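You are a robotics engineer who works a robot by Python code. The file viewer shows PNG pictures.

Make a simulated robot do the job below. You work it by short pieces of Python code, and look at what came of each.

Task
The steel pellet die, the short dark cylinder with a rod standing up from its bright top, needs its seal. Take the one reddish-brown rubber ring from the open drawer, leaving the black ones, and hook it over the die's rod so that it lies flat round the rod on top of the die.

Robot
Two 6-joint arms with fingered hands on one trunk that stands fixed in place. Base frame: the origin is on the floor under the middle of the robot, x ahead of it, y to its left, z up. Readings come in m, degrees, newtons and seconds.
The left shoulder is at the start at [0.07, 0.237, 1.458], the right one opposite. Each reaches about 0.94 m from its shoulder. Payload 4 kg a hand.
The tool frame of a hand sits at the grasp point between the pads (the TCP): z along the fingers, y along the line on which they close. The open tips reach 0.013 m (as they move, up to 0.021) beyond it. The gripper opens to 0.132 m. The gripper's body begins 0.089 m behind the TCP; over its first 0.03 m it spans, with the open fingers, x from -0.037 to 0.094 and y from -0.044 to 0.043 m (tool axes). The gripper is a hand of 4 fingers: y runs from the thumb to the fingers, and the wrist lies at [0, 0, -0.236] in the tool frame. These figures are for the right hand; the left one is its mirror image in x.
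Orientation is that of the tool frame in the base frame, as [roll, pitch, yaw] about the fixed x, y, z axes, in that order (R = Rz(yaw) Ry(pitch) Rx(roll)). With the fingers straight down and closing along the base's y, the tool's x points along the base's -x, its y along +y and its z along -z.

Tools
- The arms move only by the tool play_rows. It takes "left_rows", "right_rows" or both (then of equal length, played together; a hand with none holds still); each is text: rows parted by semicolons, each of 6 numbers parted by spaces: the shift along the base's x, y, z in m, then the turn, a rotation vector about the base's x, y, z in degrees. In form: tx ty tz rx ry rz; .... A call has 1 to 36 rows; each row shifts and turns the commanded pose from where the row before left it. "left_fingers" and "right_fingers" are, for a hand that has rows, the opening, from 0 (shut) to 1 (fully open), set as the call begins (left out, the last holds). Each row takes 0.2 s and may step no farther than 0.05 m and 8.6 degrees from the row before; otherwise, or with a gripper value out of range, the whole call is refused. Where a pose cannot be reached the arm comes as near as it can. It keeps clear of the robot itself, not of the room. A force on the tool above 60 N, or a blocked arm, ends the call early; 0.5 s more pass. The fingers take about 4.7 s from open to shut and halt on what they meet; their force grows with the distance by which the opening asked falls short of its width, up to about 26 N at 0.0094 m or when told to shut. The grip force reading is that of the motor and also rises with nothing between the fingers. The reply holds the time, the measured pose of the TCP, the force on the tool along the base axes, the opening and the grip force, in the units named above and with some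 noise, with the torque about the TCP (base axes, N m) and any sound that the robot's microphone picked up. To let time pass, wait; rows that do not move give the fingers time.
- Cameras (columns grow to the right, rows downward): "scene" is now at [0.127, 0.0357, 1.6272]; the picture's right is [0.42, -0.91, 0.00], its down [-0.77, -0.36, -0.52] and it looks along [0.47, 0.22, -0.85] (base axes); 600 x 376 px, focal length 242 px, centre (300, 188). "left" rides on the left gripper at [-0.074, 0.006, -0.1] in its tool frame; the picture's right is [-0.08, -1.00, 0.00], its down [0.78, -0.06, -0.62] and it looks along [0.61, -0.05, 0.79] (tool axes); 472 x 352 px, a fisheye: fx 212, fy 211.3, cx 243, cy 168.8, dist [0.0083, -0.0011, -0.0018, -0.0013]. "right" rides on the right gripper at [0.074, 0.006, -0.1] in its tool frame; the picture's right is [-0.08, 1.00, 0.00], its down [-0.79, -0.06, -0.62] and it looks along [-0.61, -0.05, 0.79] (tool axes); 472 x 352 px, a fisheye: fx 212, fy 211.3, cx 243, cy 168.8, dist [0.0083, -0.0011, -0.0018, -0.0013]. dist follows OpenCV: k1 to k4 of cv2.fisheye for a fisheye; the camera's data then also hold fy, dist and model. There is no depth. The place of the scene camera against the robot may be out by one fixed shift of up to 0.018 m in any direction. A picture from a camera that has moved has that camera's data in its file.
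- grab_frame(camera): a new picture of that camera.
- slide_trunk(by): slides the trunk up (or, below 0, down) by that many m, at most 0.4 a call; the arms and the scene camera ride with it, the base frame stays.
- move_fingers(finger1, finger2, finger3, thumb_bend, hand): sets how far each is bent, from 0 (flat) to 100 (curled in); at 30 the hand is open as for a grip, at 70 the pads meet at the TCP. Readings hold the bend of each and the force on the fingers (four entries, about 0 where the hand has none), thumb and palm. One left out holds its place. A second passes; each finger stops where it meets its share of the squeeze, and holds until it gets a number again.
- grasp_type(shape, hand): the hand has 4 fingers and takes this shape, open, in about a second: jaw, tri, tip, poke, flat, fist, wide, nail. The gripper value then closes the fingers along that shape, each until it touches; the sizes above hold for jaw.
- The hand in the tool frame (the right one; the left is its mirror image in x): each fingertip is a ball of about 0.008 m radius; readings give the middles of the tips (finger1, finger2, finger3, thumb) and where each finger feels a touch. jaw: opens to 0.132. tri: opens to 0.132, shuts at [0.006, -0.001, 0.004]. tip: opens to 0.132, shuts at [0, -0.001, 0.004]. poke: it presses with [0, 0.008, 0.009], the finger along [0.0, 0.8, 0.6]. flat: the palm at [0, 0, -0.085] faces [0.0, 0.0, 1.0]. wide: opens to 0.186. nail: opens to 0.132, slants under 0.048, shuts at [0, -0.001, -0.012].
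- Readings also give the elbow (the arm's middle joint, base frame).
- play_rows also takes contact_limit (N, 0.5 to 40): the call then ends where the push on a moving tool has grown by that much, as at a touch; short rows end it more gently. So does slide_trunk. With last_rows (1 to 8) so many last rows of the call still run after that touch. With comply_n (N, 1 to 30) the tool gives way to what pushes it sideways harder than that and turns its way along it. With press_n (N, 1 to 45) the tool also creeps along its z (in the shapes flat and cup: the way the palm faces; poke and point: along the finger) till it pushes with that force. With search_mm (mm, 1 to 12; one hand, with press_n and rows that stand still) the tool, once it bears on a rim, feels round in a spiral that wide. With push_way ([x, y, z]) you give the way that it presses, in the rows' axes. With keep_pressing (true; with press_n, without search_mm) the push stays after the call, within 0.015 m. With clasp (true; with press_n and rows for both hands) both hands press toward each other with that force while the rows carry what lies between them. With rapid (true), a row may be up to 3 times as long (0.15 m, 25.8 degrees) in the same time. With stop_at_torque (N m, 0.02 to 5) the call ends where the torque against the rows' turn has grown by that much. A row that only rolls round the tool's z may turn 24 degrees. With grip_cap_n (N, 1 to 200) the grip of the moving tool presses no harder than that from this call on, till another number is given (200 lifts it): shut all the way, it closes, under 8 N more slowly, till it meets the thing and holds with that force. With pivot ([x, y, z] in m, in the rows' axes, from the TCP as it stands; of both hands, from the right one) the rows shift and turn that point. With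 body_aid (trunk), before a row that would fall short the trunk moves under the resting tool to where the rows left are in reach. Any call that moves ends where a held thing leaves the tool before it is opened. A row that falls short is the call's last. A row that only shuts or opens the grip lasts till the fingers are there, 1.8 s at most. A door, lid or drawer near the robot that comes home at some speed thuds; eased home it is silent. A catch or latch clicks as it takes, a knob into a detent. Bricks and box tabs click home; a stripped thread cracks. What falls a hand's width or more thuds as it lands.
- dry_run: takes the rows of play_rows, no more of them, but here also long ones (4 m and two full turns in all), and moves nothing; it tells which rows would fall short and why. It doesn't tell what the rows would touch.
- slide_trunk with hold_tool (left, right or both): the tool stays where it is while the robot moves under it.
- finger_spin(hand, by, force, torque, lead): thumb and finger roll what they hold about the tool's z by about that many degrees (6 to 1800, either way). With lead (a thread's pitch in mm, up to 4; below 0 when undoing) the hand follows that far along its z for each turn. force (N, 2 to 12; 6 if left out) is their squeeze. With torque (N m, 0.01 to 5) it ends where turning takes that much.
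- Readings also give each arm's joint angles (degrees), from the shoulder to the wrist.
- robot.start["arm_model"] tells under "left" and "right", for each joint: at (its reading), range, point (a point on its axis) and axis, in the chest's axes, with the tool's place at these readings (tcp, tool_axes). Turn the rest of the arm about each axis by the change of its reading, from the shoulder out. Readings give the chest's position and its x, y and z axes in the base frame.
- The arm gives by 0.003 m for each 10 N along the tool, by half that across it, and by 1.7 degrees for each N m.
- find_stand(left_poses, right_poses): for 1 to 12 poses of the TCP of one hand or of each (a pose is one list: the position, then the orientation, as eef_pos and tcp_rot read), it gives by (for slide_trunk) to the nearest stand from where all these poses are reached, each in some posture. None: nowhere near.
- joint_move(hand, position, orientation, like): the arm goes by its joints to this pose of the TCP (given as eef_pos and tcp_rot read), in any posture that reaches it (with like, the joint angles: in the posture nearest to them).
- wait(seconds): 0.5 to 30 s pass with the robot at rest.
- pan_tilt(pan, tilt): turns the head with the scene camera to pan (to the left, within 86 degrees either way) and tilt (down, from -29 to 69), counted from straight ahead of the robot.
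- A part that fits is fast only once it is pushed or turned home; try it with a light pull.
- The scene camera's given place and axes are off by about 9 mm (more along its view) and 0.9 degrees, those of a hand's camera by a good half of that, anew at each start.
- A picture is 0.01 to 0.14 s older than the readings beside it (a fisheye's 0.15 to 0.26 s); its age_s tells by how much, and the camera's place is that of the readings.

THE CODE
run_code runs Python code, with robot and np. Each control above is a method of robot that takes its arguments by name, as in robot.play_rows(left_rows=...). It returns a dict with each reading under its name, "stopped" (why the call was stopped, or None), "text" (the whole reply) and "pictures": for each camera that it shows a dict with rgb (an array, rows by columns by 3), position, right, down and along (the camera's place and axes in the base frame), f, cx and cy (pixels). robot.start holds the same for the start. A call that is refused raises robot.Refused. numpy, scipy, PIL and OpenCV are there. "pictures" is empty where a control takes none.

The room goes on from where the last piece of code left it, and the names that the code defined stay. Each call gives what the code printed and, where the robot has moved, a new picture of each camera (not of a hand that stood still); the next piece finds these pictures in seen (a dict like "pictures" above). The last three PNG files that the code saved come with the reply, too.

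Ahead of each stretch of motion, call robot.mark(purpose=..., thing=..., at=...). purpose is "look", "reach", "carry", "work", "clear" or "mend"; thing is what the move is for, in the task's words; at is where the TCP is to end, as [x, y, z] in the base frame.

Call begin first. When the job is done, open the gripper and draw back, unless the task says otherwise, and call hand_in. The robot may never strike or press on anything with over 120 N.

Request:
begin()

```text
The code runs in /workdir/runs/start0.
clock: 0.0
left_eef_pos: [0.2441, 0.3273, 1.0202]
left_tcp_rot: [-180.0, -0.1, 180.0]
left_ft_force: [-0.5, 0.4, 0.5]
left_wrist_torque: [-0.02, -0.02, 0.02]
left_opening: 0.1317
left_grip_force: 0.0
left_shape: jaw
left_bend: [30.0, 30.0, 30.0, 30.0]
left_finger forces: [0.0, 0.1, 0.1, 0.0, 0.0, 0.0]
left_fingertips: [[-0.0236, 0.0738, 0.0049], [0.0002, 0.0737, 0.005], [0.0227, 0.075, 0.0051], [-0.0001, -0.0758, 0.0046]]
left_joint angles: [-38.2, 60.4, 0.0, 143.3, 43.2, -86.7, 134.3]
left_elbow: [-0.0146, 0.5483, 1.2977]
right_eef_pos: [0.6988, -0.2363, 1.1119]
right_tcp_rot: [180.0, 0.0, 179.9]
right_ft_force: [-0.5, 0.2, 0.5]
right_wrist_torque: [0.01, 0.0, 0.01]
right_opening: 0.1319
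right_grip_force: 0.0
right_shape: jaw
right_bend: [30.0, 30.0, 30.0, 30.0]
right_finger forces: [0.0, 0.1, 0.1, 0.0, 0.0, 0.0]
right_fingertips: [[0.0233, 0.0741, 0.0051], [0.0002, 0.0747, 0.0053], [-0.0231, 0.0744, 0.0048], [0.0002, -0.0748, 0.004]]
right_joint angles: [51.0, 0.0, 0.0, 59.8, 0.0, -110.8, -90.0]
right_elbow: [0.3672, -0.2366, 1.2553]
trunk travel left (down, up): [-0.94, 0.0]
chest position: [-0.0009, 0.0008, 1.4577]
chest axes: [[1.0, 0.0, -0.0003], [0.0, 1.0, -0.0001], [0.0003, 0.0001, 1.0]]
head pan, tilt: [24.9, 58.5]
at 0 s; pictures: scene, right, left
```

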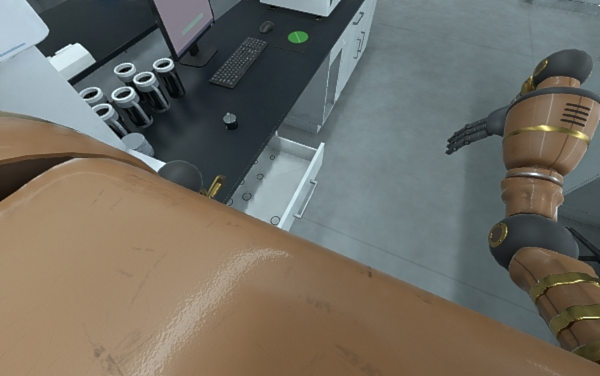

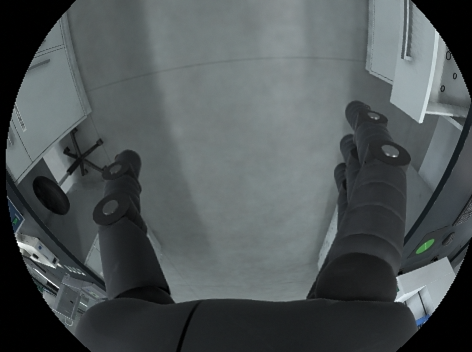

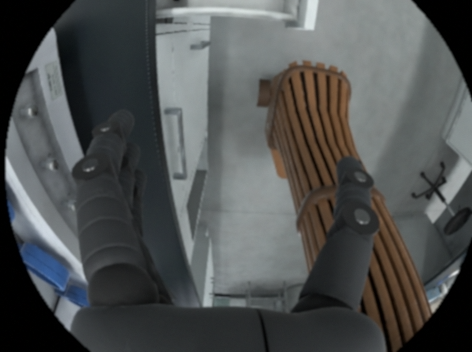

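```python
import cv2, numpy as np
from PIL import Image
s=robot.start
print(s.keys())
for k,p in s['pictures'].items():
    print(k,{a:(b if a!='rgb' else b.shape) for a,b in p.items()})
print(s['arm_model'])
def save(p,name,box=None,z=3):
    im=p['rgb'] if isinstance(p,dict) else p
    if box: im=im[box[1]:box[3],box[0]:box[2]]
    im=cv2.resize(np.ascontiguousarray(im),None,fx=z,fy=z,interpolation=cv2.INTER_CUBIC)
    Image.fromarray(im).save(name)
save(s['pictures']['scene'],'a.png',(180,80,350,240),6)
save(s['pictures']['right'],'b.png',(370,0,472,140),6)
```

```text
dict_keys(['stopped', 'text', 'clock', 'left_eef_pos', 'left_tcp_rot', 'left_ft_force', 'left_wrist_torque', 'left_opening', 'left_grip_force', 'left_shape', 'left_bend', 'left_finger forces', 'left_fingertips', 'left_joint angles', 'left_elbow', 'right_eef_pos', 'right_tcp_rot', 'right_ft_force', 'right_wrist_torque', 'right_opening', 'right_grip_force', 'right_shape', 'right_bend', 'right_finger forces', 'right_fingertips', 'right_joint angles', 'right_elbow', 'trunk travel left (down, up)', 'chest position', 'chest axes', 'head pan, tilt', 'pictures', 'arm_model'])
scene {'position': array([0.127 , 0.0357, 1.6272]), 'right': array([ 0.4209, -0.9071,  0.    ]), 'down': array([-0.7738, -0.359 , -0.5218]), 'along': array([ 0.4733,  0.2197, -0.853 ]), 'f': 241.7, 'cx': 300.0, 'cy': 188.0, 'age_s': 0.041, 'rgb': (376, 600, 3)}
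right {'position': array([ 0.6261, -0.2316,  1.2102]), 'right': array([ 7.78e-02,  9.97e-01, -5.00e-04]), 'down': array([ 0.7849, -0.0609,  0.6166]), 'along': array([ 0.6147, -0.0484, -0.7873]), 'f': 212.0, 'cx': 243.0, 'cy': 168.8, 'fy': 211.3, 'dist': array([ 0.0083, -0.0011, -0.0018, -0.0013]), 'model': 'fisheye', 'age_s': 0.24, 'rgb': (352, 472, 3)}
left {'position': array([0.3163, 0.3341, 1.1182]), 'right': array([ 0.0767, -0.9971,  0.0021]), 'down': array([-0.785 , -0.059 ,  0.6167]), 'along': array([-0.6147, -0.049 , -0.7872]), 'f': 212.0, 'cx': 243.0, 'cy': 168.8, 'fy': 211.3, 'dist': array([ 0.0083, -0.0011, -0.0018, -0.0013]), 'model': 'fisheye', 'age_s': 0.198, 'rgb': (352, 472, 3)}
{'left': {'at': [-38.16, 60.38, 0.0, 143.33, 43.21, -86.72, 134.3], 'range': [[-66.0, 170.0], [-23.0, 147.0], [0.0, 0.0], [2.0, 144.0], [-164.0, 164.0], [-115.0, 115.0], [-172.0, 172.0]], 'point': [[0.0696, 0.1637, 0.0003], [0.0696, 0.2366, 0.0003], [0.0367, 0.3301, -0.0415], [-0.0153, 0.5482, -0.1583], [0.0769, 0.4882, -0.1873], [0.2428, 0.3262, -0.2006], [0.2429, 0.3262, -0.2556]], 'axis': [[0.0, -1.0, -0.0001], [0.7864, 0.0, -0.6177], [0.0, 0.0, 0.0], [-0.537, -0.4942, -0.6837], [-0.7145, 0.6973, 0.0571], [-0.6984, -0.7157, -0.0003], [-0.0003, -0.0001, 1.0]], 'slides': [False, False, False, False, False, False, False], 'tcp': [0.2429, 0.3262, -0.4369], 'tool_axes': [[-1.0, 0.0, -0.0003], [0.0, 1.0, 0.0001], [0.0003, 0.0001, -1.0]]}, 'right': {'at': [50.96, 0.01, 0.0, 59.8, 0.01, -110.77, -89.97], 'range': [[-66.0, 170.0], [-23.0, 147.0], [0.0, 0.0], [2.0, 144.0], [-164.0, 164.0], [-115.0, 115.0], [-172.0, 172.0]], 'point': [[0.0696, -0.1639, 0.0003], [0.0696, -0.2368, 0.0003], [0.1531, -0.2368, -0.0674], [0.3677, -0.2369, -0.2011], [0.481, -0.2369, -0.1915], [0.6982, -0.2369, -0.1091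], [0.6982, -0.2369, -0.1641]], 'axis': [[0.0, -1.0, -0.0001], [-0.6296, 0.0001, -0.7769], [0.0, 0.0, 0.0], [-0.0001, -1.0, 0.0], [0.9349, -0.0001, 0.3548], [0.0, -1.0, -0.0002], [0.0003, 0.0002, -1.0]], 'slides': [False, False, False, False, False, False, False], 'tcp': [0.6983, -0.2369, -0.3455], 'tool_axes': [[-1.0, 0.0005, -0.0003], [0.0005, 1.0, 0.0002], [0.0003, 0.0002, -1.0]]}}
at 0 s; pictures: a.png, b.png
```

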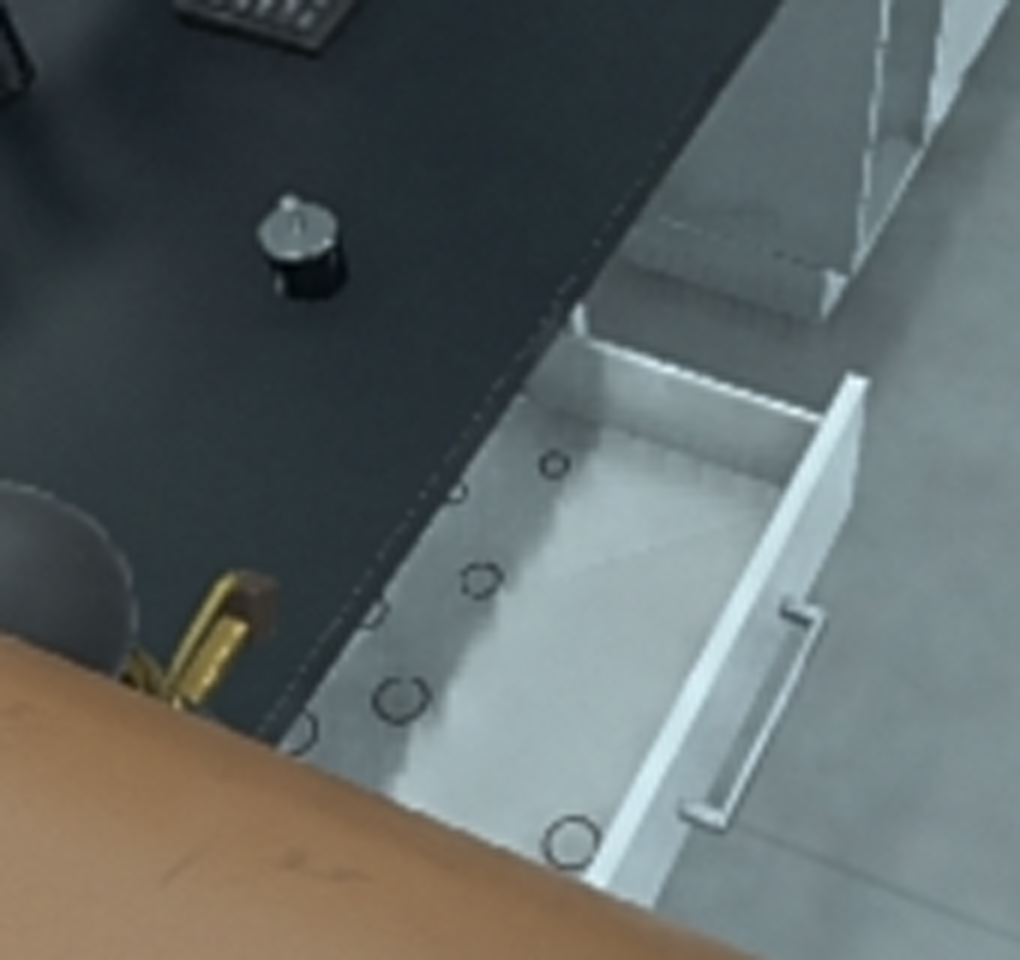

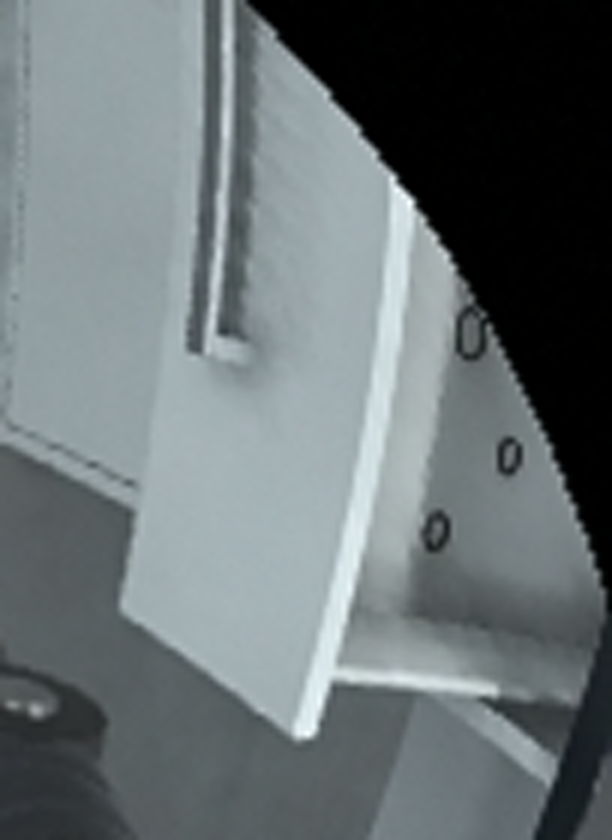

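```python
def grab(cam,n=8):
    ps=[robot.grab_frame(camera=cam)['pictures'][cam] for i in range(n)]
    p=dict(ps[-1]); p['rgbf']=np.mean([q['rgb'].astype(float) for q in ps],0); p['rgb']=p['rgbf'].round().astype(np.uint8)
    for k in ['position','right','down','along']: p[k]=np.mean([q[k] for q in ps],0)
    return p
def ray(p,u,v):
    if p.get('model')=='fisheye':
        x=(u-p['cx'])/p['f']; y=(v-p['cy'])/p['fy']; td=np.hypot(x,y); t=td; k=p['dist']
        for i in range(20): t=td/(1+k[0]*t**2+k[1]*t**4+k[2]*t**6+k[3]*t**8)
        d=np.array([x/td*np.sin(t),y/td*np.sin(t),np.cos(t)])
    else: d=np.array([(u-p['cx'])/p['f'],(v-p['cy'])/p['f'],1])
    r=d[0]*p['right']+d[1]*p['down']+d[2]*p['along']; return r/np.linalg.norm(r)
def proj(p,X):
    d=np.array(X)-p['position']; x,y,z=d@p['right'],d@p['down'],d@p['along']
    if p.get('model')=='fisheye':
        r=np.hypot(x,y); t=np.arctan2(r,z); k=p['dist']; td=t*(1+k[0]*t**2+k[1]*t**4+k[2]*t**6+k[3]*t**8)
        return np.array([p['cx']+p['f']*td*x/r,p['cy']+p['fy']*td*y/r])
    return np.array([p['cx']+p['f']*x/z,p['cy']+p['f']*y/z])
def onz(p,u,v,z):
    r=ray(p,u,v); return p['position']+r*(z-p['position'][2])/r[2]
def tri(obs):
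    A=np.zeros((3,3));b=np.zeros(3)
    for p,u,v in obs:
        r=ray(p,u,v);M=np.eye(3)-np.outer(r,r);A+=M;b+=M@p['position']
    X=np.linalg.solve(A,b); return X,[ (proj(p,X)-[u,v]).round(1) for p,u,v in obs]
S0=grab('scene');R0=grab('right');L0=grab('left')
save(S0,'a.png',(220,170,300,240),12)
save(R0,'b.png',(340,0,472,200),5)
save(L0,'c.png',None,2.5)
np.set_printoptions(precision=4,suppress=True)
# drawer front far top corner
print(tri([(S0,180+858/6-.5,80+378/6-.5),(R0,370+305/6-.5,738/6-.5)]))
print(tri([(S0,180+554/6-.5,80+465/6-.5),(R0,370+436/6-.5,531/6-.5)]))
print(tri([(S0,180+815/6-.5,80+612/6-.5),(R0,370+205/6-.5,350/6-.5)]))
```

```text
(array([0.8425, 0.2551, 0.7893]), [array([-0.1,  2.7]), array([1.7, 3.9])])
(array([0.7615, 0.4872, 0.6522]), [array([0.2, 2.7]), array([1.7, 3.3])])
(array([0.6828, 0.2142, 0.7075]), [array([0.7, 3.3]), array([3.3, 4.5])])
at 0 s; pictures: a.png, b.png, c.png
```

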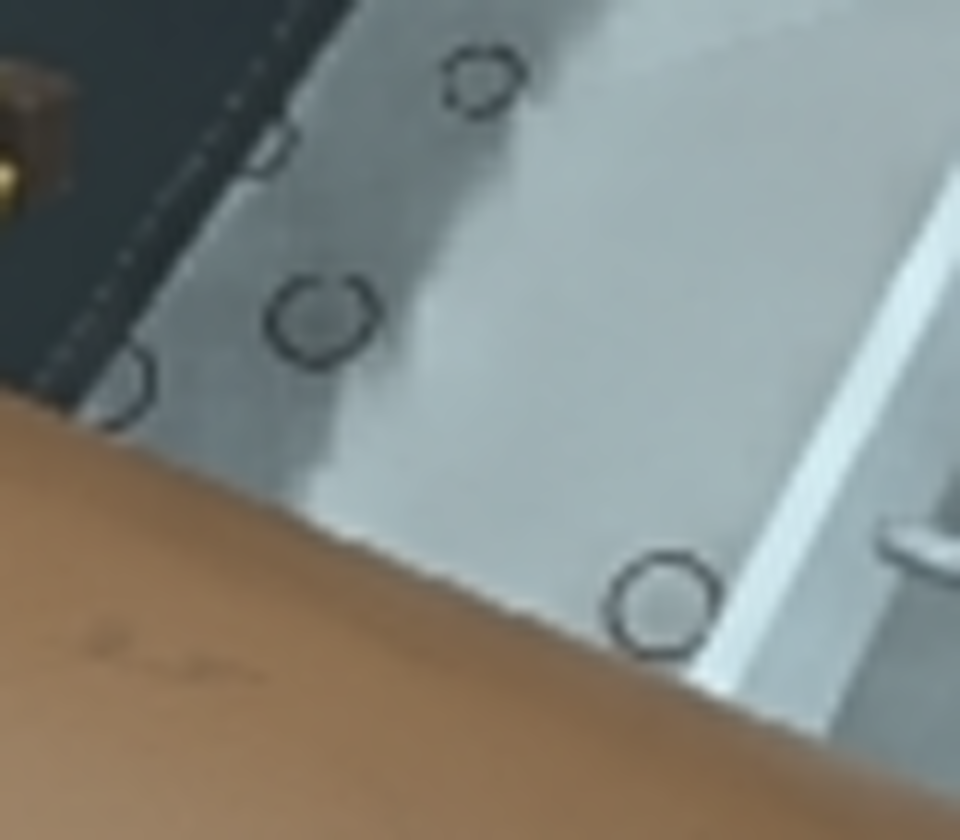

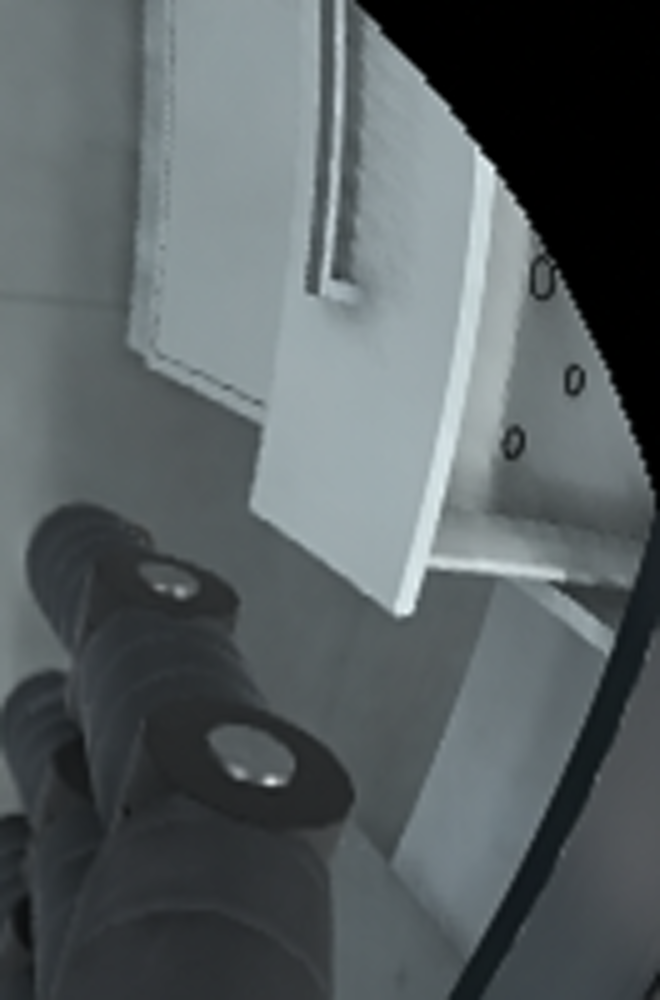

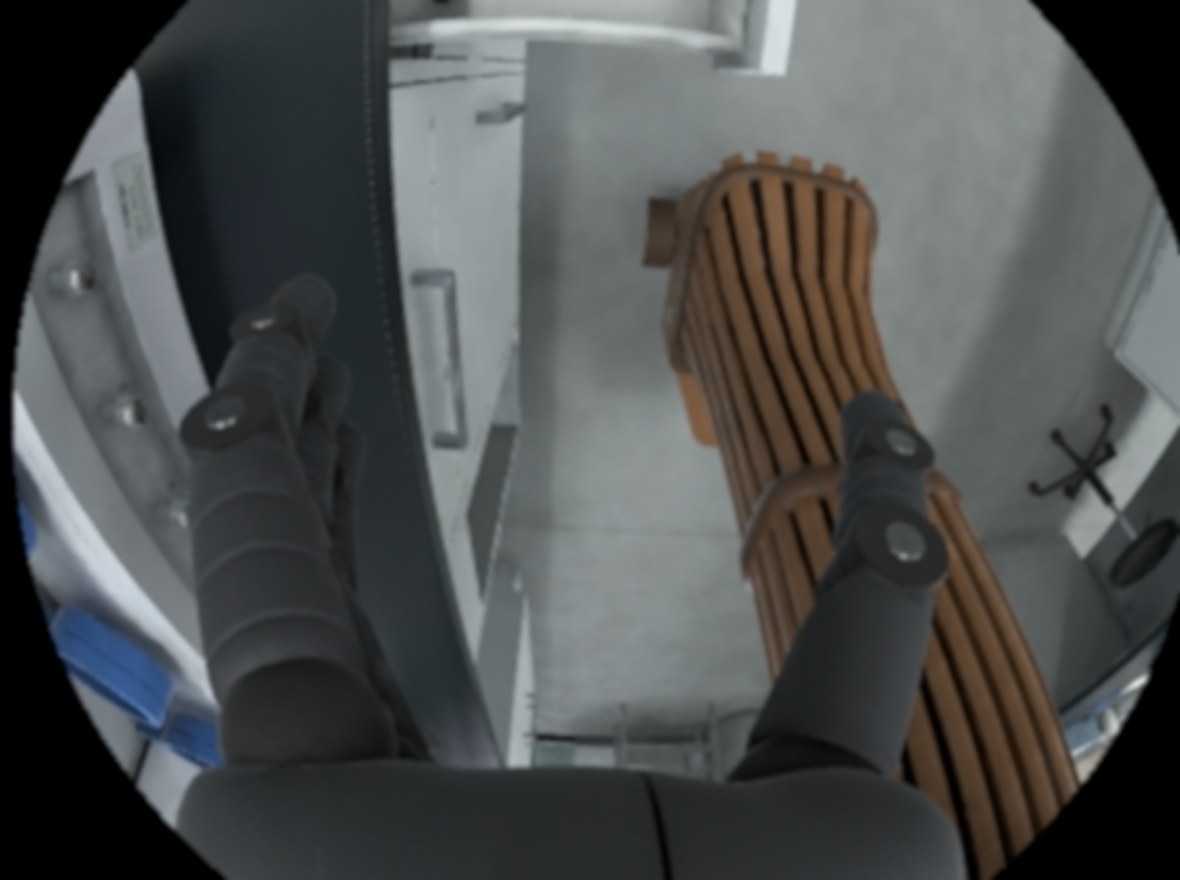

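```python
for z in (0.65,0.68):
  for uv in [(275,220),(246.5,196.3),(259.8,176.3),(271.8,157),(228,202),(240.5,181.5),(255,161.5),(275,226),(240,211)]:
    print(z,uv,onz(S0,*uv,z))
print('left: drawer front near top corner',onz(L0,785/2.5,73/2.5,0.789),onz(L0,760/2.5,73/2.5,0.789))
for z in(0.74,0.76): print('side wall',onz(L0,550/2.5,27/2.5,z),onz(S0,180+700/6,80+380/6,z),onz(R0,340+500/5,570/5,z))
for z in (0.8,0.83,0.86,0.9):
    print(z,'bench edge',onz(L0,388/2.5,100/2.5,z),onz(L0,420/2.5,470/2.5,z),onz(S0,180+280/6,80+745/6,z),onz(S0,180+780/6,80,z),'die base',onz(S0,231.5,125,z))
im=S0['rgbf']
for c in [(275,220),(246,196),(260,176),(272,157)]:
    pa=im[c[1]-5:c[1]+5,c[0]-5:c[0]+5].reshape(-1,3); i=np.argsort(pa.sum(1)); print(c,pa[i[:8]].mean(0),np.median(pa,0))
```

```text
0.65 (275, 220) [0.4739 0.3176 0.65  ]
0.65 (246.5, 196.3) [0.5237 0.4937 0.65  ]
0.65 (259.8, 176.3) [0.6473 0.4937 0.65  ]
0.65 (271.8, 157) [0.7777 0.4976 0.65  ]
0.65 (228, 202) [0.4623 0.5547 0.65  ]
0.65 (240.5, 181.5) [0.5818 0.5629 0.65  ]
0.65 (255, 161.5) [0.7161 0.5612 0.65  ]
0.65 (275, 226) [0.449  0.3044 0.65  ]
0.65 (240, 211) [0.4466 0.4803 0.65  ]
0.68 (275, 220) [0.4632 0.3089 0.68  ]
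0.68 (246.5, 196.3) [0.5115 0.4796 0.68  ]
0.68 (259.8, 176.3) [0.6314 0.4796 0.68  ]
0.68 (271.8, 157) [0.7577 0.4834 0.68  ]
0.68 (228, 202) [0.4521 0.5388 0.68  ]
0.68 (240.5, 181.5) [0.5679 0.5468 0.68  ]
0.68 (255, 161.5) [0.6981 0.5451 0.68  ]
0.68 (275, 226) [0.4391 0.2961 0.68  ]
0.68 (240, 211) [0.4367 0.4667 0.68  ]
left: drawer front near top corner [0.33   0.2289 0.789 ] [0.3268 0.2442 0.789 ]
side wall [0.3448 0.373  0.74  ] [0.8429 0.3858 0.74  ] [0.8188 0.3869 0.74  ]
side wall [0.3433 0.3709 0.76  ] [0.8268 0.3779 0.76  ] [0.8106 0.3606 0.76  ]
0.8 bench edge [0.2991 0.4617 0.8   ] [0.0032 0.4712 0.8   ] [0.4008 0.4744 0.8   ] [1.2433 0.4929 0.8   ] die base [0.7681 0.6937 0.8   ]
0.83 bench edge [0.3007 0.4497 0.83  ] [0.0327 0.4583 0.83  ] [0.3908 0.4585 0.83  ] [1.2028 0.4763 0.83  ] die base [0.7449 0.6699 0.83  ]
0.86 bench edge [0.3023 0.4376 0.86  ] [0.0622 0.4454 0.86  ] [0.3809 0.4426 0.86  ] [1.1623 0.4597 0.86  ] die base [0.7216 0.646  0.86  ]
0.9 bench edge [0.3045 0.4216 0.9   ] [0.1016 0.4281 0.9   ] [0.3677 0.4214 0.9   ] [1.1084 0.4376 0.9   ] die base [0.6906 0.6142 0.9   ]
(275, 220) [86.0312 96.1875 97.625 ] [146.125  161.8125 164.375 ]
(246, 196) [54.1875 65.6094 68.2188] [ 90.6875 102.9375 105.5625]
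(260, 176) [63.1562 75.9531 78.6562] [103.4375 117.9375 120.8125]
(272, 157) [59.875  72.2344 74.6094] [ 95.4375 108.3125 110.6875]
at 0 s; pictures: none, as the robot has not moved
```

```python
robot.mark(purpose="look",thing="reddish-brown rubber ring in the open drawer",at=[0.2441,0.3273,1.0202])
r=robot.pan_tilt(pan=12,tilt=69)
print(r['text'])
S1=grab('scene');print({k:S1[k] for k in ['position','right','down','along']})
save(S1,'a.png',(130,60,330,260),5)
```

```text
clock: 1.1
left_eef_pos: [0.244, 0.3274, 1.0202]
left_tcp_rot: [-180.0, -0.1, 180.0]
left_ft_force: [-0.6, 0.1, -0.7]
left_wrist_torque: [0.0, -0.01, 0.0]
left_opening: 0.1317
left_grip_force: 0.1
left_shape: jaw
left_bend: [30.0, 30.0, 30.0, 30.0]
left_finger forces: [0.0, 0.1, 0.0, 0.0, 0.0, 0.1]
left_fingertips: [[-0.0236, 0.0738, 0.0049], [0.0002, 0.0737, 0.005], [0.0227, 0.075, 0.0051], [-0.0001, -0.0758, 0.0046]]
left_joint angles: [-38.2, 60.4, 0.0, 143.3, 43.2, -86.7, 134.3]
left_elbow: [-0.0146, 0.5483, 1.2977]
right_eef_pos: [0.6988, -0.2363, 1.1119]
right_tcp_rot: [180.0, 0.0, 179.9]
right_ft_force: [0.3, 0.0, -1.2]
right_wrist_torque: [-0.06, -0.01, -0.02]
right_opening: 0.1319
right_grip_force: 0.1
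right_shape: jaw
right_bend: [30.0, 30.0, 30.0, 30.0]
right_finger forces: [0.0, 0.0, 0.1, 0.1, 0.1, 0.0]
right_fingertips: [[0.0233, 0.0741, 0.0051], [0.0002, 0.0747, 0.0053], [-0.0231, 0.0744, 0.0048], [0.0002, -0.0748, 0.004]]
right_joint angles: [51.0, 0.0, 0.0, 59.8, 0.0, -110.8, -90.0]
right_elbow: [0.3672, -0.2366, 1.2553]
trunk travel left (down, up): [-0.94, 0.0]
chest position: [-0.0009, 0.0009, 1.4577]
chest axes: [[1.0, 0.0, -0.0003], [0.0, 1.0, -0.0001], [0.0003, 0.0001, 1.0]]
head pan, tilt: [12.1, 68.8]
{'position': array([0.116 , 0.0142, 1.6137]), 'right': array([ 0.2091, -0.9779,  0.0001]), 'down': array([-0.9117, -0.195 , -0.3618]), 'along': array([ 0.3538,  0.0756, -0.9323])}
at 1 s; pictures: scene, a.png
```

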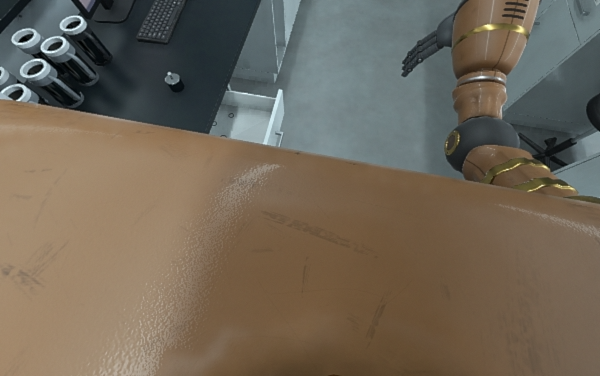

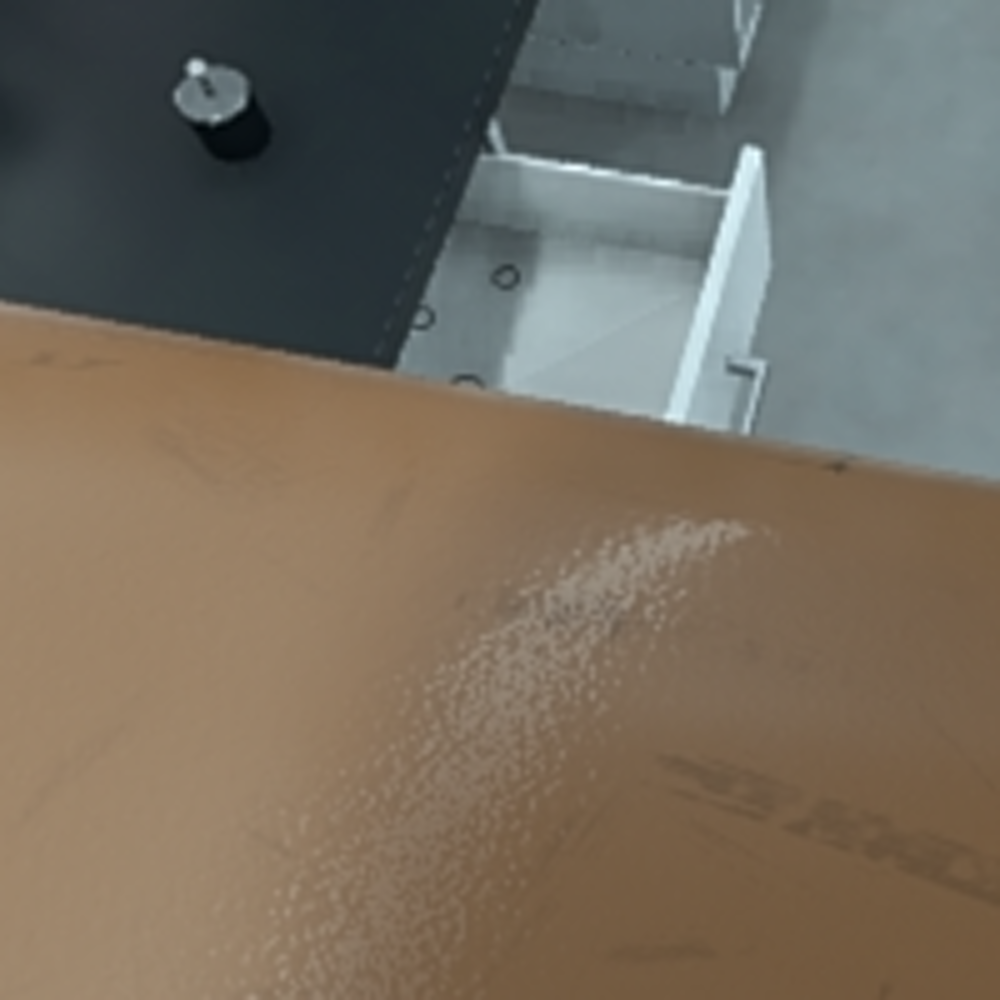

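```python
r=robot.pan_tilt(pan=30,tilt=45)
S2=grab('scene');print({k:S2[k] for k in ['position','right','down','along']})
save(S2,'a.png',(190,150,370,340),5)
```

```text
{'position': array([0.1398, 0.0515, 1.6492]), 'right': array([ 0.4989, -0.8667, -0.0001]), 'down': array([-0.6143, -0.3535, -0.7055]), 'along': array([ 0.6114,  0.352 , -0.7087])}
at 2 s; pictures: scene, a.png
```

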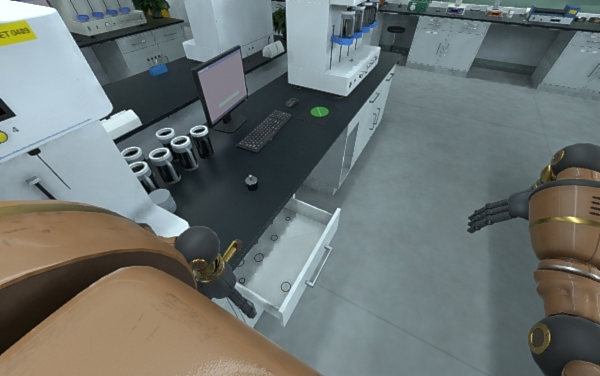

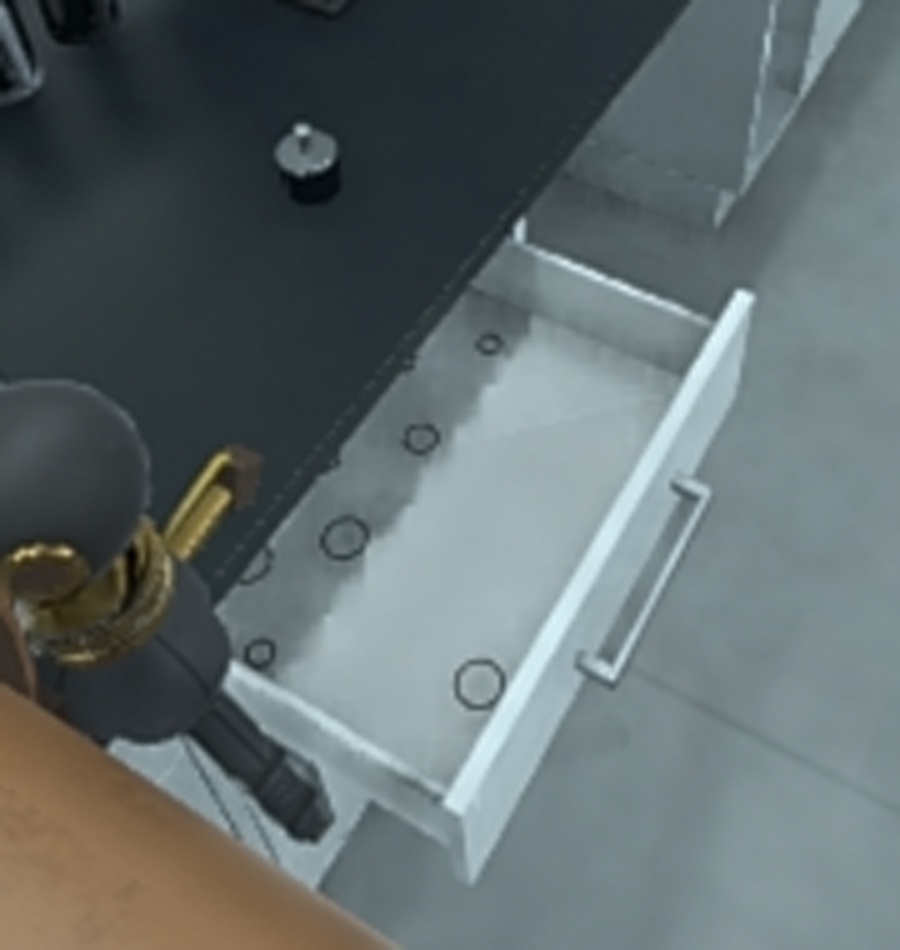

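```python
def cen(p,box,fn):
    im=p['rgbf'][box[1]:box[3],box[0]:box[2]]; w=fn(im).astype(float); ys,xs=np.mgrid[box[1]:box[3],box[0]:box[2]]
    return (xs*w).sum()/w.sum(),(ys*w).sum()/w.sum()
g=lambda im:(im[...,1]-im[...,2])>25
a=cen(S0,(280,25,315,50),g);b=cen(R0,(410,232,440,260),g);c=cen(S2,(305,100,335,122),g)
print('green',tri([(S0,*a),(R0,*b),(S2,*c)]))
f=lambda x,y,box,z:(box[0]+x/z-.5,box[1]+y/z-.5)
print('rod top',tri([(S0,*f(289,203,(180,80),6)),(S1,*f(197,68,(130,60),5)),(S2,*f(302,131,(190,150),5))]))
print('die top',tri([(S0,*f(299,232,(180,80),6)),(S1,*f(212,95,(130,60),5)),(S2,*f(306,153,(190,150),5))]))
print('far ring',tri([(S0,*f(554,465,(180,80),6)),(S1,*f(506,277,(130,60),5)),(S2,*f(489,344,(190,150),5))]))
print('near corner',tri([(S2,*f(458,812,(190,150),5)),(L0,*f(785,73,(0,0),2.5))]))
for z in (0.65,0.67): print('ring',onz(S2,*f(480,684,(190,150),5),z))
for z in (0.79,): print('front inner',onz(S2,*f(443,803,(190,150),5),z),onz(S2,*f(737,290,(190,150),5),z))
from scipy.spatial.transform import Rotation as Rot
from scipy.optimize import least_squares
AM=robot.start['arm_model']['left']
def fk(q,chest):
    R=np.eye(3);t=np.zeros(3);pts=[]
    for i in range(7):
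        p=np.array(AM['point'][i]);pts.append(R@p+t+chest)
        Ri=Rot.from_rotvec(np.array(AM['axis'][i])*np.radians(q[i]-AM['at'][i])).as_matrix()
        t=R@(p-Ri@p)+t;R=R@Ri
    return R@np.array(AM['tcp'])+t+chest,R@np.array(AM['tool_axes']).T,pts
def ik(P,Rt,d,q0=(20,15,0,80,0,-90,120)):
    ch=np.array([0,0.0008,1.4577-d]);idx=[0,1,3,4,5,6]
    def full(x): q=np.zeros(7);q[idx]=x;return q
    def e(x):
        p,R,_=fk(full(x),ch);return np.r_[p-P,0.2*Rot.from_matrix(R@Rt.T).as_rotvec()]
    rg=np.array(AM['range'])[idx]
    s=least_squares(e,np.array(q0,float)[idx],bounds=(rg[:,0],rg[:,1]),xtol=1e-12,gtol=1e-14)
    q=full(s.x);return q.round(1),round(np.linalg.norm(s.fun),4),fk(q,ch)[2][3]
def ori(th,lean=0):
    # tool y at azimuth th; lean>0: fingers point toward the camera side
    return (Rot.from_euler('z',th-90,degrees=True)*Rot.from_euler('y',-lean,degrees=True)).as_matrix()@np.diag([-1,1,-1.])
for d in (0.1,0.2):
  for th in (140,160,170,180): print(d,th,ik(np.array([0.47,0.315,0.675]),ori(th),d))
for d in (0.2,0.3):
  for l in (20,30,40): print(d,l,ik(np.array([0.74,0.665,0.90]),ori(123,l),d))
```

```text
green (array([1.5676, 0.7222, 0.8273]), [array([-0.2,  0.8]), array([-0.1,  1.4]), array([-0.3,  0.4])])
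rod top (array([0.6809, 0.6024, 0.9748]), [array([ 0.3, -0.1]), array([-0.5,  0.2]), array([ 0.1, -0.1])])
die top (array([0.6679, 0.5896, 0.9661]), [array([ 0.1, -0.1]), array([-0.2,  0.2]), array([ 0.1, -0. ])])
far ring (array([0.7115, 0.4491, 0.7518]), [array([ 0.2, -0.2]), array([-0.1,  0.2]), array([-0. ,  0.1])])
near corner (array([0.3341, 0.2378, 0.8206]), [array([-1.3,  1.2]), array([ 1.9, -3. ])])
ring [0.4726 0.3127 0.65  ]
ring [0.466  0.3074 0.67  ]
front inner [0.3462 0.2547 0.79  ] [0.8558 0.266  0.79  ]
0.1 140 (array([  6.7,   9. ,   0. ,  71.5,   9.1, -78.4, 137.1]), np.float64(0.0), array([0.1421, 0.2934, 1.0101]))
0.1 160 (array([  6.7,   9. ,   0. ,  71.5,   9.1, -78.4, 157.1]), np.float64(0.0), array([0.1421, 0.2934, 1.0101]))
0.1 170 (array([  6.7,   9. ,   0. ,  71.5,   9.1, -78.4, 167.1]), np.float64(0.0), array([0.1421, 0.2934, 1.0101]))
0.1 180 (array([  7.5,   9.9,   0. ,  69.9,  11.8, -78.2, 172. ]), np.float64(0.0161), array([0.1467, 0.2992, 1.012 ]))
0.2 140 (array([  4.3,  11.7,   0. ,  91. ,  11.7, -95.3, 140.2]), np.float64(0.0), array([0.1269, 0.31  , 0.9103]))
0.2 160 (array([  4.3,  11.7,   0. ,  91. ,  11.7, -95.3, 160.2]), np.float64(0.0), array([0.1269, 0.31  , 0.9103]))
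0.2 170 (array([  4.3,  11.7,   0. ,  91. ,  11.7, -95.3, 170.2]), np.float64(0.0), array([0.1269, 0.31  , 0.9103]))
0.2 180 (array([  5.7,  11.2,   0. ,  89. ,  10.7, -95.9, 172. ]), np.float64(0.0278), array([0.1355, 0.3069, 0.9112]))
0.2 20 (array([ 70.7,  31.9,   0. ,  10.2,   9.5, -60.3,  91.6]), np.float64(0.0172), array([0.3672, 0.4268, 1.187 ]))
0.2 30 (array([ 58.7,  32.6,   0. ,  28.3,  13.6, -61.2,  95.3]), np.float64(0.0), array([0.3439, 0.4305, 1.1279]))
0.2 40 (array([ 44.9,  34.1,   0. ,  46.9,  15.7, -57.3, 102.2]), np.float64(0.0), array([0.3013, 0.4385, 1.07  ]))
0.3 20 (array([ 80.4,  32.6,   0. ,  10.2,   4.8, -70.3,  91. ]), np.float64(0.0084), array([0.3727, 0.4303, 1.1384]))
0.3 30 (array([ 61.3,  34.6,   0. ,  40.1,  13.2, -75.4,  96.2]), np.float64(0.0), array([0.3435, 0.4409, 1.0438]))
0.3 40 (array([ 49.2,  36.8,   0. ,  55.9,  16.3, -70.3, 102.1]), np.float64(0.0), array([0.3074, 0.452 , 0.9941]))
at 2 s; pictures: none, as the robot has not moved
```

```python
def pose(r): return np.array(r['left_eef_pos']),Rot.from_euler('xyz',r['left_tcp_rot'],degrees=True).as_matrix()
cmdP,cmdR=np.array([0.2441,0.3273,1.0202]),ori(90)
def mkrows(Ps,Rs):
    out=[];p,R=cmdP,cmdR
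    for P,Q in zip(Ps,Rs):
        out.append(' '.join('%.5f'%v for v in np.r_[P-p,Rot.from_matrix(Q@R.T).as_rotvec(degrees=True)]));p,R=P,Q
    return '; '.join(out)
def line(P,R,n,ease=True):
    t=np.arange(1,n+1)/n; s=(0.5*t+0.5*(3*t**2-2*t**3)) if ease else t
    rv=Rot.from_matrix(R@cmdR.T).as_rotvec()
    return [cmdP+(np.array(P)-cmdP)*k for k in s],[Rot.from_rotvec(rv*k).as_matrix()@cmdR for k in s]
def show(r):
    print('\n'.join(l for l in r['text'].split('\n') if not l.startswith('right_') and not l.startswith('chest axes')))
def play(Ps,Rs,**kw):
    global cmdP,cmdR
    r=robot.play_rows(left_rows=mkrows(Ps,Rs),**kw)
    if r['stopped'] or 'press_n' in kw: cmdP,cmdR=pose(r)
    else: cmdP,cmdR=Ps[-1],Rs[-1]
    return r
Ps,Rs=line([0.47,0.325,0.88],ori(155),11)
d=robot.dry_run(left_rows=mkrows(Ps,Rs));print(d['text'])
robot.mark(purpose="reach",thing="reddish-brown rubber ring",at=[0.47,0.325,0.88])
r=robot.grasp_type(shape="nail",hand="left");print(r['left_fingertips'],r['left_bend'])
r=play(Ps,Rs,left_fingers=0.42);show(r)
L1=grab('left');S3=grab('scene');save(L1,'a.png',None,2.5)
```

```text
every row is in reach
left fingertips at the last pose, as now bent (base frame): [[0.412, 0.376, 0.875], [0.402, 0.355, 0.875], [0.392, 0.334, 0.875], [0.538, 0.292, 0.876]]
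[[-0.023, 0.1012, -0.0113], [0.0002, 0.0737, 0.005], [0.023, 0.1009, -0.0106], [-0.0001, -0.0758, 0.0046]] [3.0, 30.0, 3.0, 26.0]
clock: 6.0
left_eef_pos: [0.47, 0.3226, 0.8791]
left_tcp_rot: [179.9, -0.1, -115.2]
left_ft_force: [0.4, -0.4, 0.1]
left_wrist_torque: [0.02, 0.02, 0.01]
left_opening: 0.0553
left_grip_force: 0.1
left_shape: nail
left_bend: [2.0, 55.0, 2.0, 42.0]
left_finger forces: [0.0, 0.0, 0.0, 0.0, 0.1, 0.0]
left_fingertips: [[-0.0228, 0.101, -0.0103], [0.0005, 0.0367, -0.0056], [0.0228, 0.1012, -0.0097], [0.0001, -0.037, -0.0077]]
left_joint angles: [4.2, 13.1, 0.0, 91.6, 13.1, -95.7, 155.2]
left_elbow: [0.1256, 0.3192, 1.1139]
left joints allow a turn about the tool's z of: [320.0, -10.0]
trunk travel left (down, up): [-0.94, 0.0]
chest position: [-0.0004, 0.0007, 1.4577]
head pan, tilt: [29.9, 45.1]
at 6 s; pictures: scene, left, a.png
```

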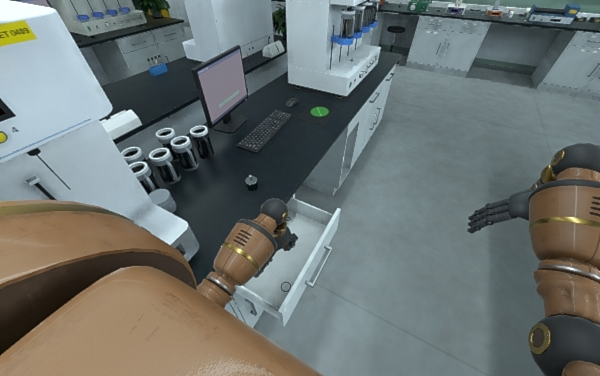

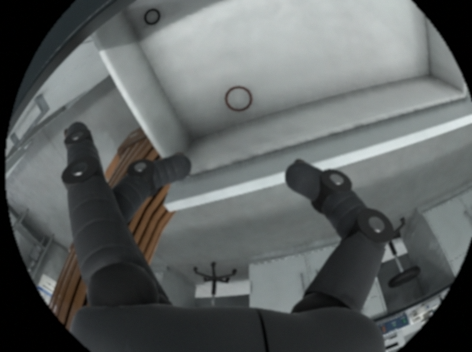

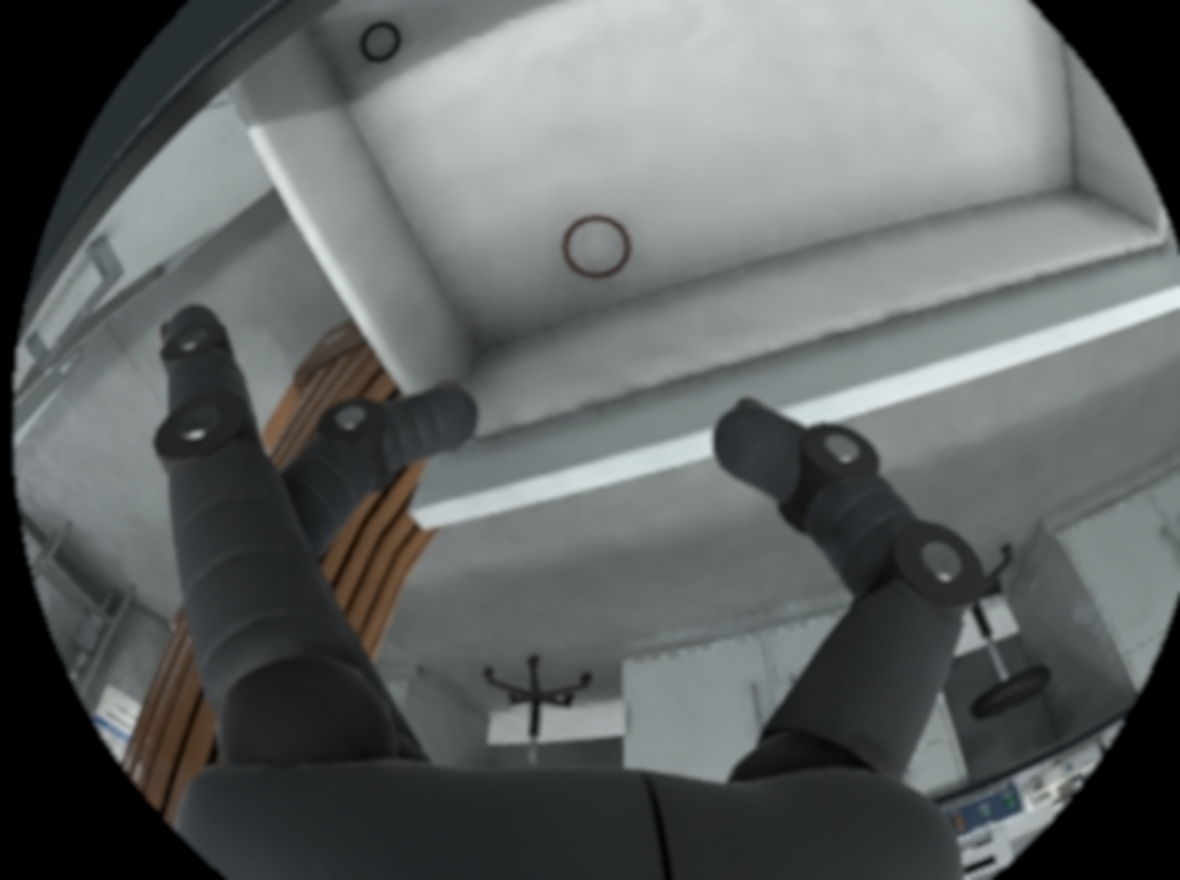

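```python
h=lambda x,y:f(x,y,(0,0),2.5)
print('ring',tri([(S2,*f(480,684,(190,150),5)),(L1,*h(597,246))]))
print('black',tri([(S2,*f(260,653,(190,150),5)),(L1,*h(381,41))]))
print('front inner corner',tri([(L0,*h(760,73)),(L1,*h(409,508))]))
print('front outer corner',tri([(L0,*h(785,73)),(L1,*h(424,529))]))
print('front outer corner',tri([(L0,*h(785,73)),(L1,*h(424,529)),(S2,*f(462,813,(190,150),5))]))
from scipy.ndimage import map_coordinates,gaussian_filter
from scipy.optimize import minimize
def fitring(p,c0,z,r0,mask=None):
    G=gaussian_filter(p['rgbf'][...,1],0.5); a=np.linspace(0,2*np.pi,72,endpoint=False)
    if mask is not None: a=a[mask(a)]
    def e(x):
        uv=np.array([proj(p,[x[0]+x[2]*np.cos(t),x[1]+x[2]*np.sin(t),z]) for t in a])
        return map_coordinates(G,[uv[:,1],uv[:,0]],order=3).mean()
    x0=np.r_[c0[:2],r0]
    s=minimize(e,x0,method='Nelder-Mead',options=dict(initial_simplex=np.vstack([x0,x0+np.eye(3)*0.0007]),xatol=1e-5,fatol=1e-3));return s.x,s.fun
for z in (0.66,0.68,0.70):
    c=onz(L1,*h(597,246),z);r0=np.linalg.norm(onz(L1,*h(628,246),z)-c)
    print(z,fitring(L1,c,z,r0),'corner',onz(L1,*h(474,350),z),'front foot',onz(L1,*h(620,305),z),onz(L1,*h(1075,190),z),'side foot',onz(L1,*h(350,105),z))
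for z in (0.76,0.78): print('side top',onz(L1,*h(258,128),z),onz(L1,*h(405,385),z),'inner front top',onz(L1,*h(650,388),z))
for z in (0.84,0.86,0.88): print('bench edge',onz(L1,*h(150,115),z),onz(L1,*h(260,20),z),onz(L0,*h(372,100),z))
save(L1,'a.png',(208,70,268,128),14)
```

```text
ring (array([0.456 , 0.3024, 0.6947]), [array([-0.5,  0.2]), array([1.5, 0.5])])
black (array([0.3921, 0.4652, 0.6916]), [array([1. , 0.4]), array([-2.4, -1.9])])
front inner corner (array([0.3276, 0.2471, 0.8009]), [array([ 0.9, -0.3]), array([-0.8, -0.6])])
front outer corner (array([0.3304, 0.2342, 0.8056]), [array([ 0.7, -0.2]), array([-0.6, -0.5])])
front outer corner (array([0.3356, 0.2367, 0.8116]), [array([ 0.8, -3.9]), array([0.4, 1. ]), array([-1.4,  1.7])])
0.66 (array([0.4485, 0.2921, 0.0194]), np.float64(68.73732066120381)) corner [0.3403 0.254  0.66  ] front foot [0.4484 0.249  0.66  ] [0.8171 0.245  0.66  ] side foot [0.3467 0.4428 0.66  ]
0.68 (array([0.4515, 0.2984, 0.0182]), np.float64(68.73734875859002)) corner [0.3501 0.2627 0.68  ] front foot [0.4514 0.258  0.68  ] [0.7969 0.2543 0.68  ] side foot [0.356  0.4396 0.68  ]
0.7 (array([0.4544, 0.3046, 0.017 ]), np.float64(68.73741487440371)) corner [0.3598 0.2714 0.7   ] front foot [0.4543 0.267  0.7   ] [0.7768 0.2635 0.7   ] side foot [0.3653 0.4365 0.7   ]
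side top [0.3472 0.4438 0.76  ] [0.3436 0.2932 0.76  ] inner front top [0.4615 0.2456 0.76  ]
side top [0.3607 0.4391 0.78  ] [0.3574 0.3022 0.78  ] inner front top [0.4646 0.259  0.78  ]
bench edge [0.3659 0.4557 0.84  ] [0.4176 0.453  0.84  ] [0.3028 0.4556 0.84  ]
bench edge [0.3845 0.4466 0.86  ] [0.4288 0.4443 0.86  ] [0.3038 0.4468 0.86  ]
bench edge [0.4031 0.4375 0.88  ] [0.44   0.4356 0.88  ] [0.3047 0.4381 0.88  ]
at 6 s; pictures: a.png
```

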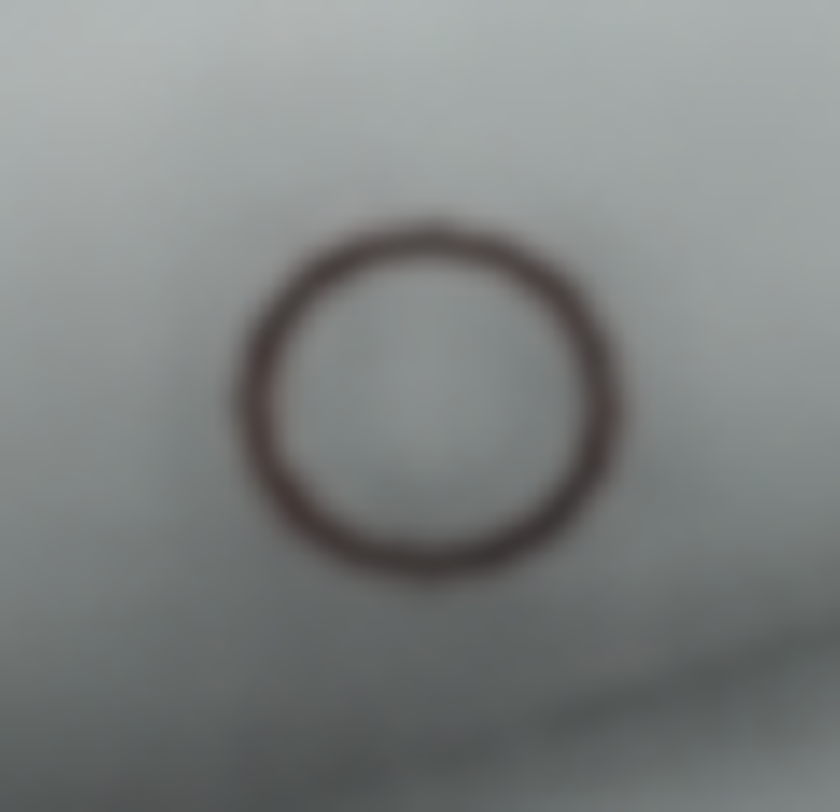

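```python
rr=robot.grab_frame(camera='left');print([k for k in rr.keys()])
P1,R1=pose(r)
def toolcam(p,P,R):
    q=dict(p);q['position']=R.T@(p['position']-P)
    for k in ['right','down','along']:q[k]=R.T@p[k]
    return q
T1=toolcam(L1,P1,R1);print({k:T1[k] for k in ['position','right','down','along']})
def onx(p,u,v,x):
    r=ray(p,u,v); return p['position']+r*(x-p['position'][0])/r[0]
for n,uv,x in [('thumb dip',(840,450),-0.0095),('thumb pip',(938,562),-0.0105),('thumb tip',(748,437),0),('thumb nail',(745,398),0),('f2 tip',(448,413),0),('f2 dip',(350,416),-0.0095),('f1 tip',(197,333),-0.023),('f1 dip',(190,340),-0.0325),('f1 pip',(197,423),-0.0335)]:
    print(n,onx(T1,*h(*uv),x))
for t in r['left_fingertips']: print(t,(proj(T1,t)+.5)*2.5)
def saveg(p,name,box,z,gam=0.6):
    save((255*(p['rgbf']/255)**gam).astype(np.uint8),name,box,z)
saveg(L1,'a.png',(270,140,400,260),8)
saveg(L1,'b.png',(55,110,205,230),7)
```

```text
['stopped', 'text', 'taken', 'pictures']
{'position': array([-0.0738,  0.0069, -0.1001]), 'right': array([-0.0782, -0.9969,  0.0002]), 'down': array([ 0.7854, -0.0617, -0.6158]), 'along': array([ 0.6139, -0.048 ,  0.7878])}
thumb dip [-0.0095 -0.0466 -0.0219]
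thumb pip [-0.0105 -0.0562 -0.0529]
thumb tip [ 0.     -0.0313 -0.0074]
thumb nail [ 0.     -0.0339  0.0086]
f2 tip [ 0.      0.0383 -0.0053]
f2 dip [-0.0095  0.055  -0.0205]
f1 tip [-0.023   0.0999 -0.0101]
f1 dip [-0.0325  0.0823 -0.0296]
f1 pip [-0.0335  0.061  -0.0541]
[-0.0228, 0.101, -0.0103] [193.6667 334.0853]
[0.0005, 0.0367, -0.0056] [454.6262 415.9102]
[0.0228, 0.1012, -0.0097] [249.0781 473.957 ]
[0.0001, -0.037, -0.0077] [771.0745 439.5664]
at 6 s; pictures: a.png, b.png
```

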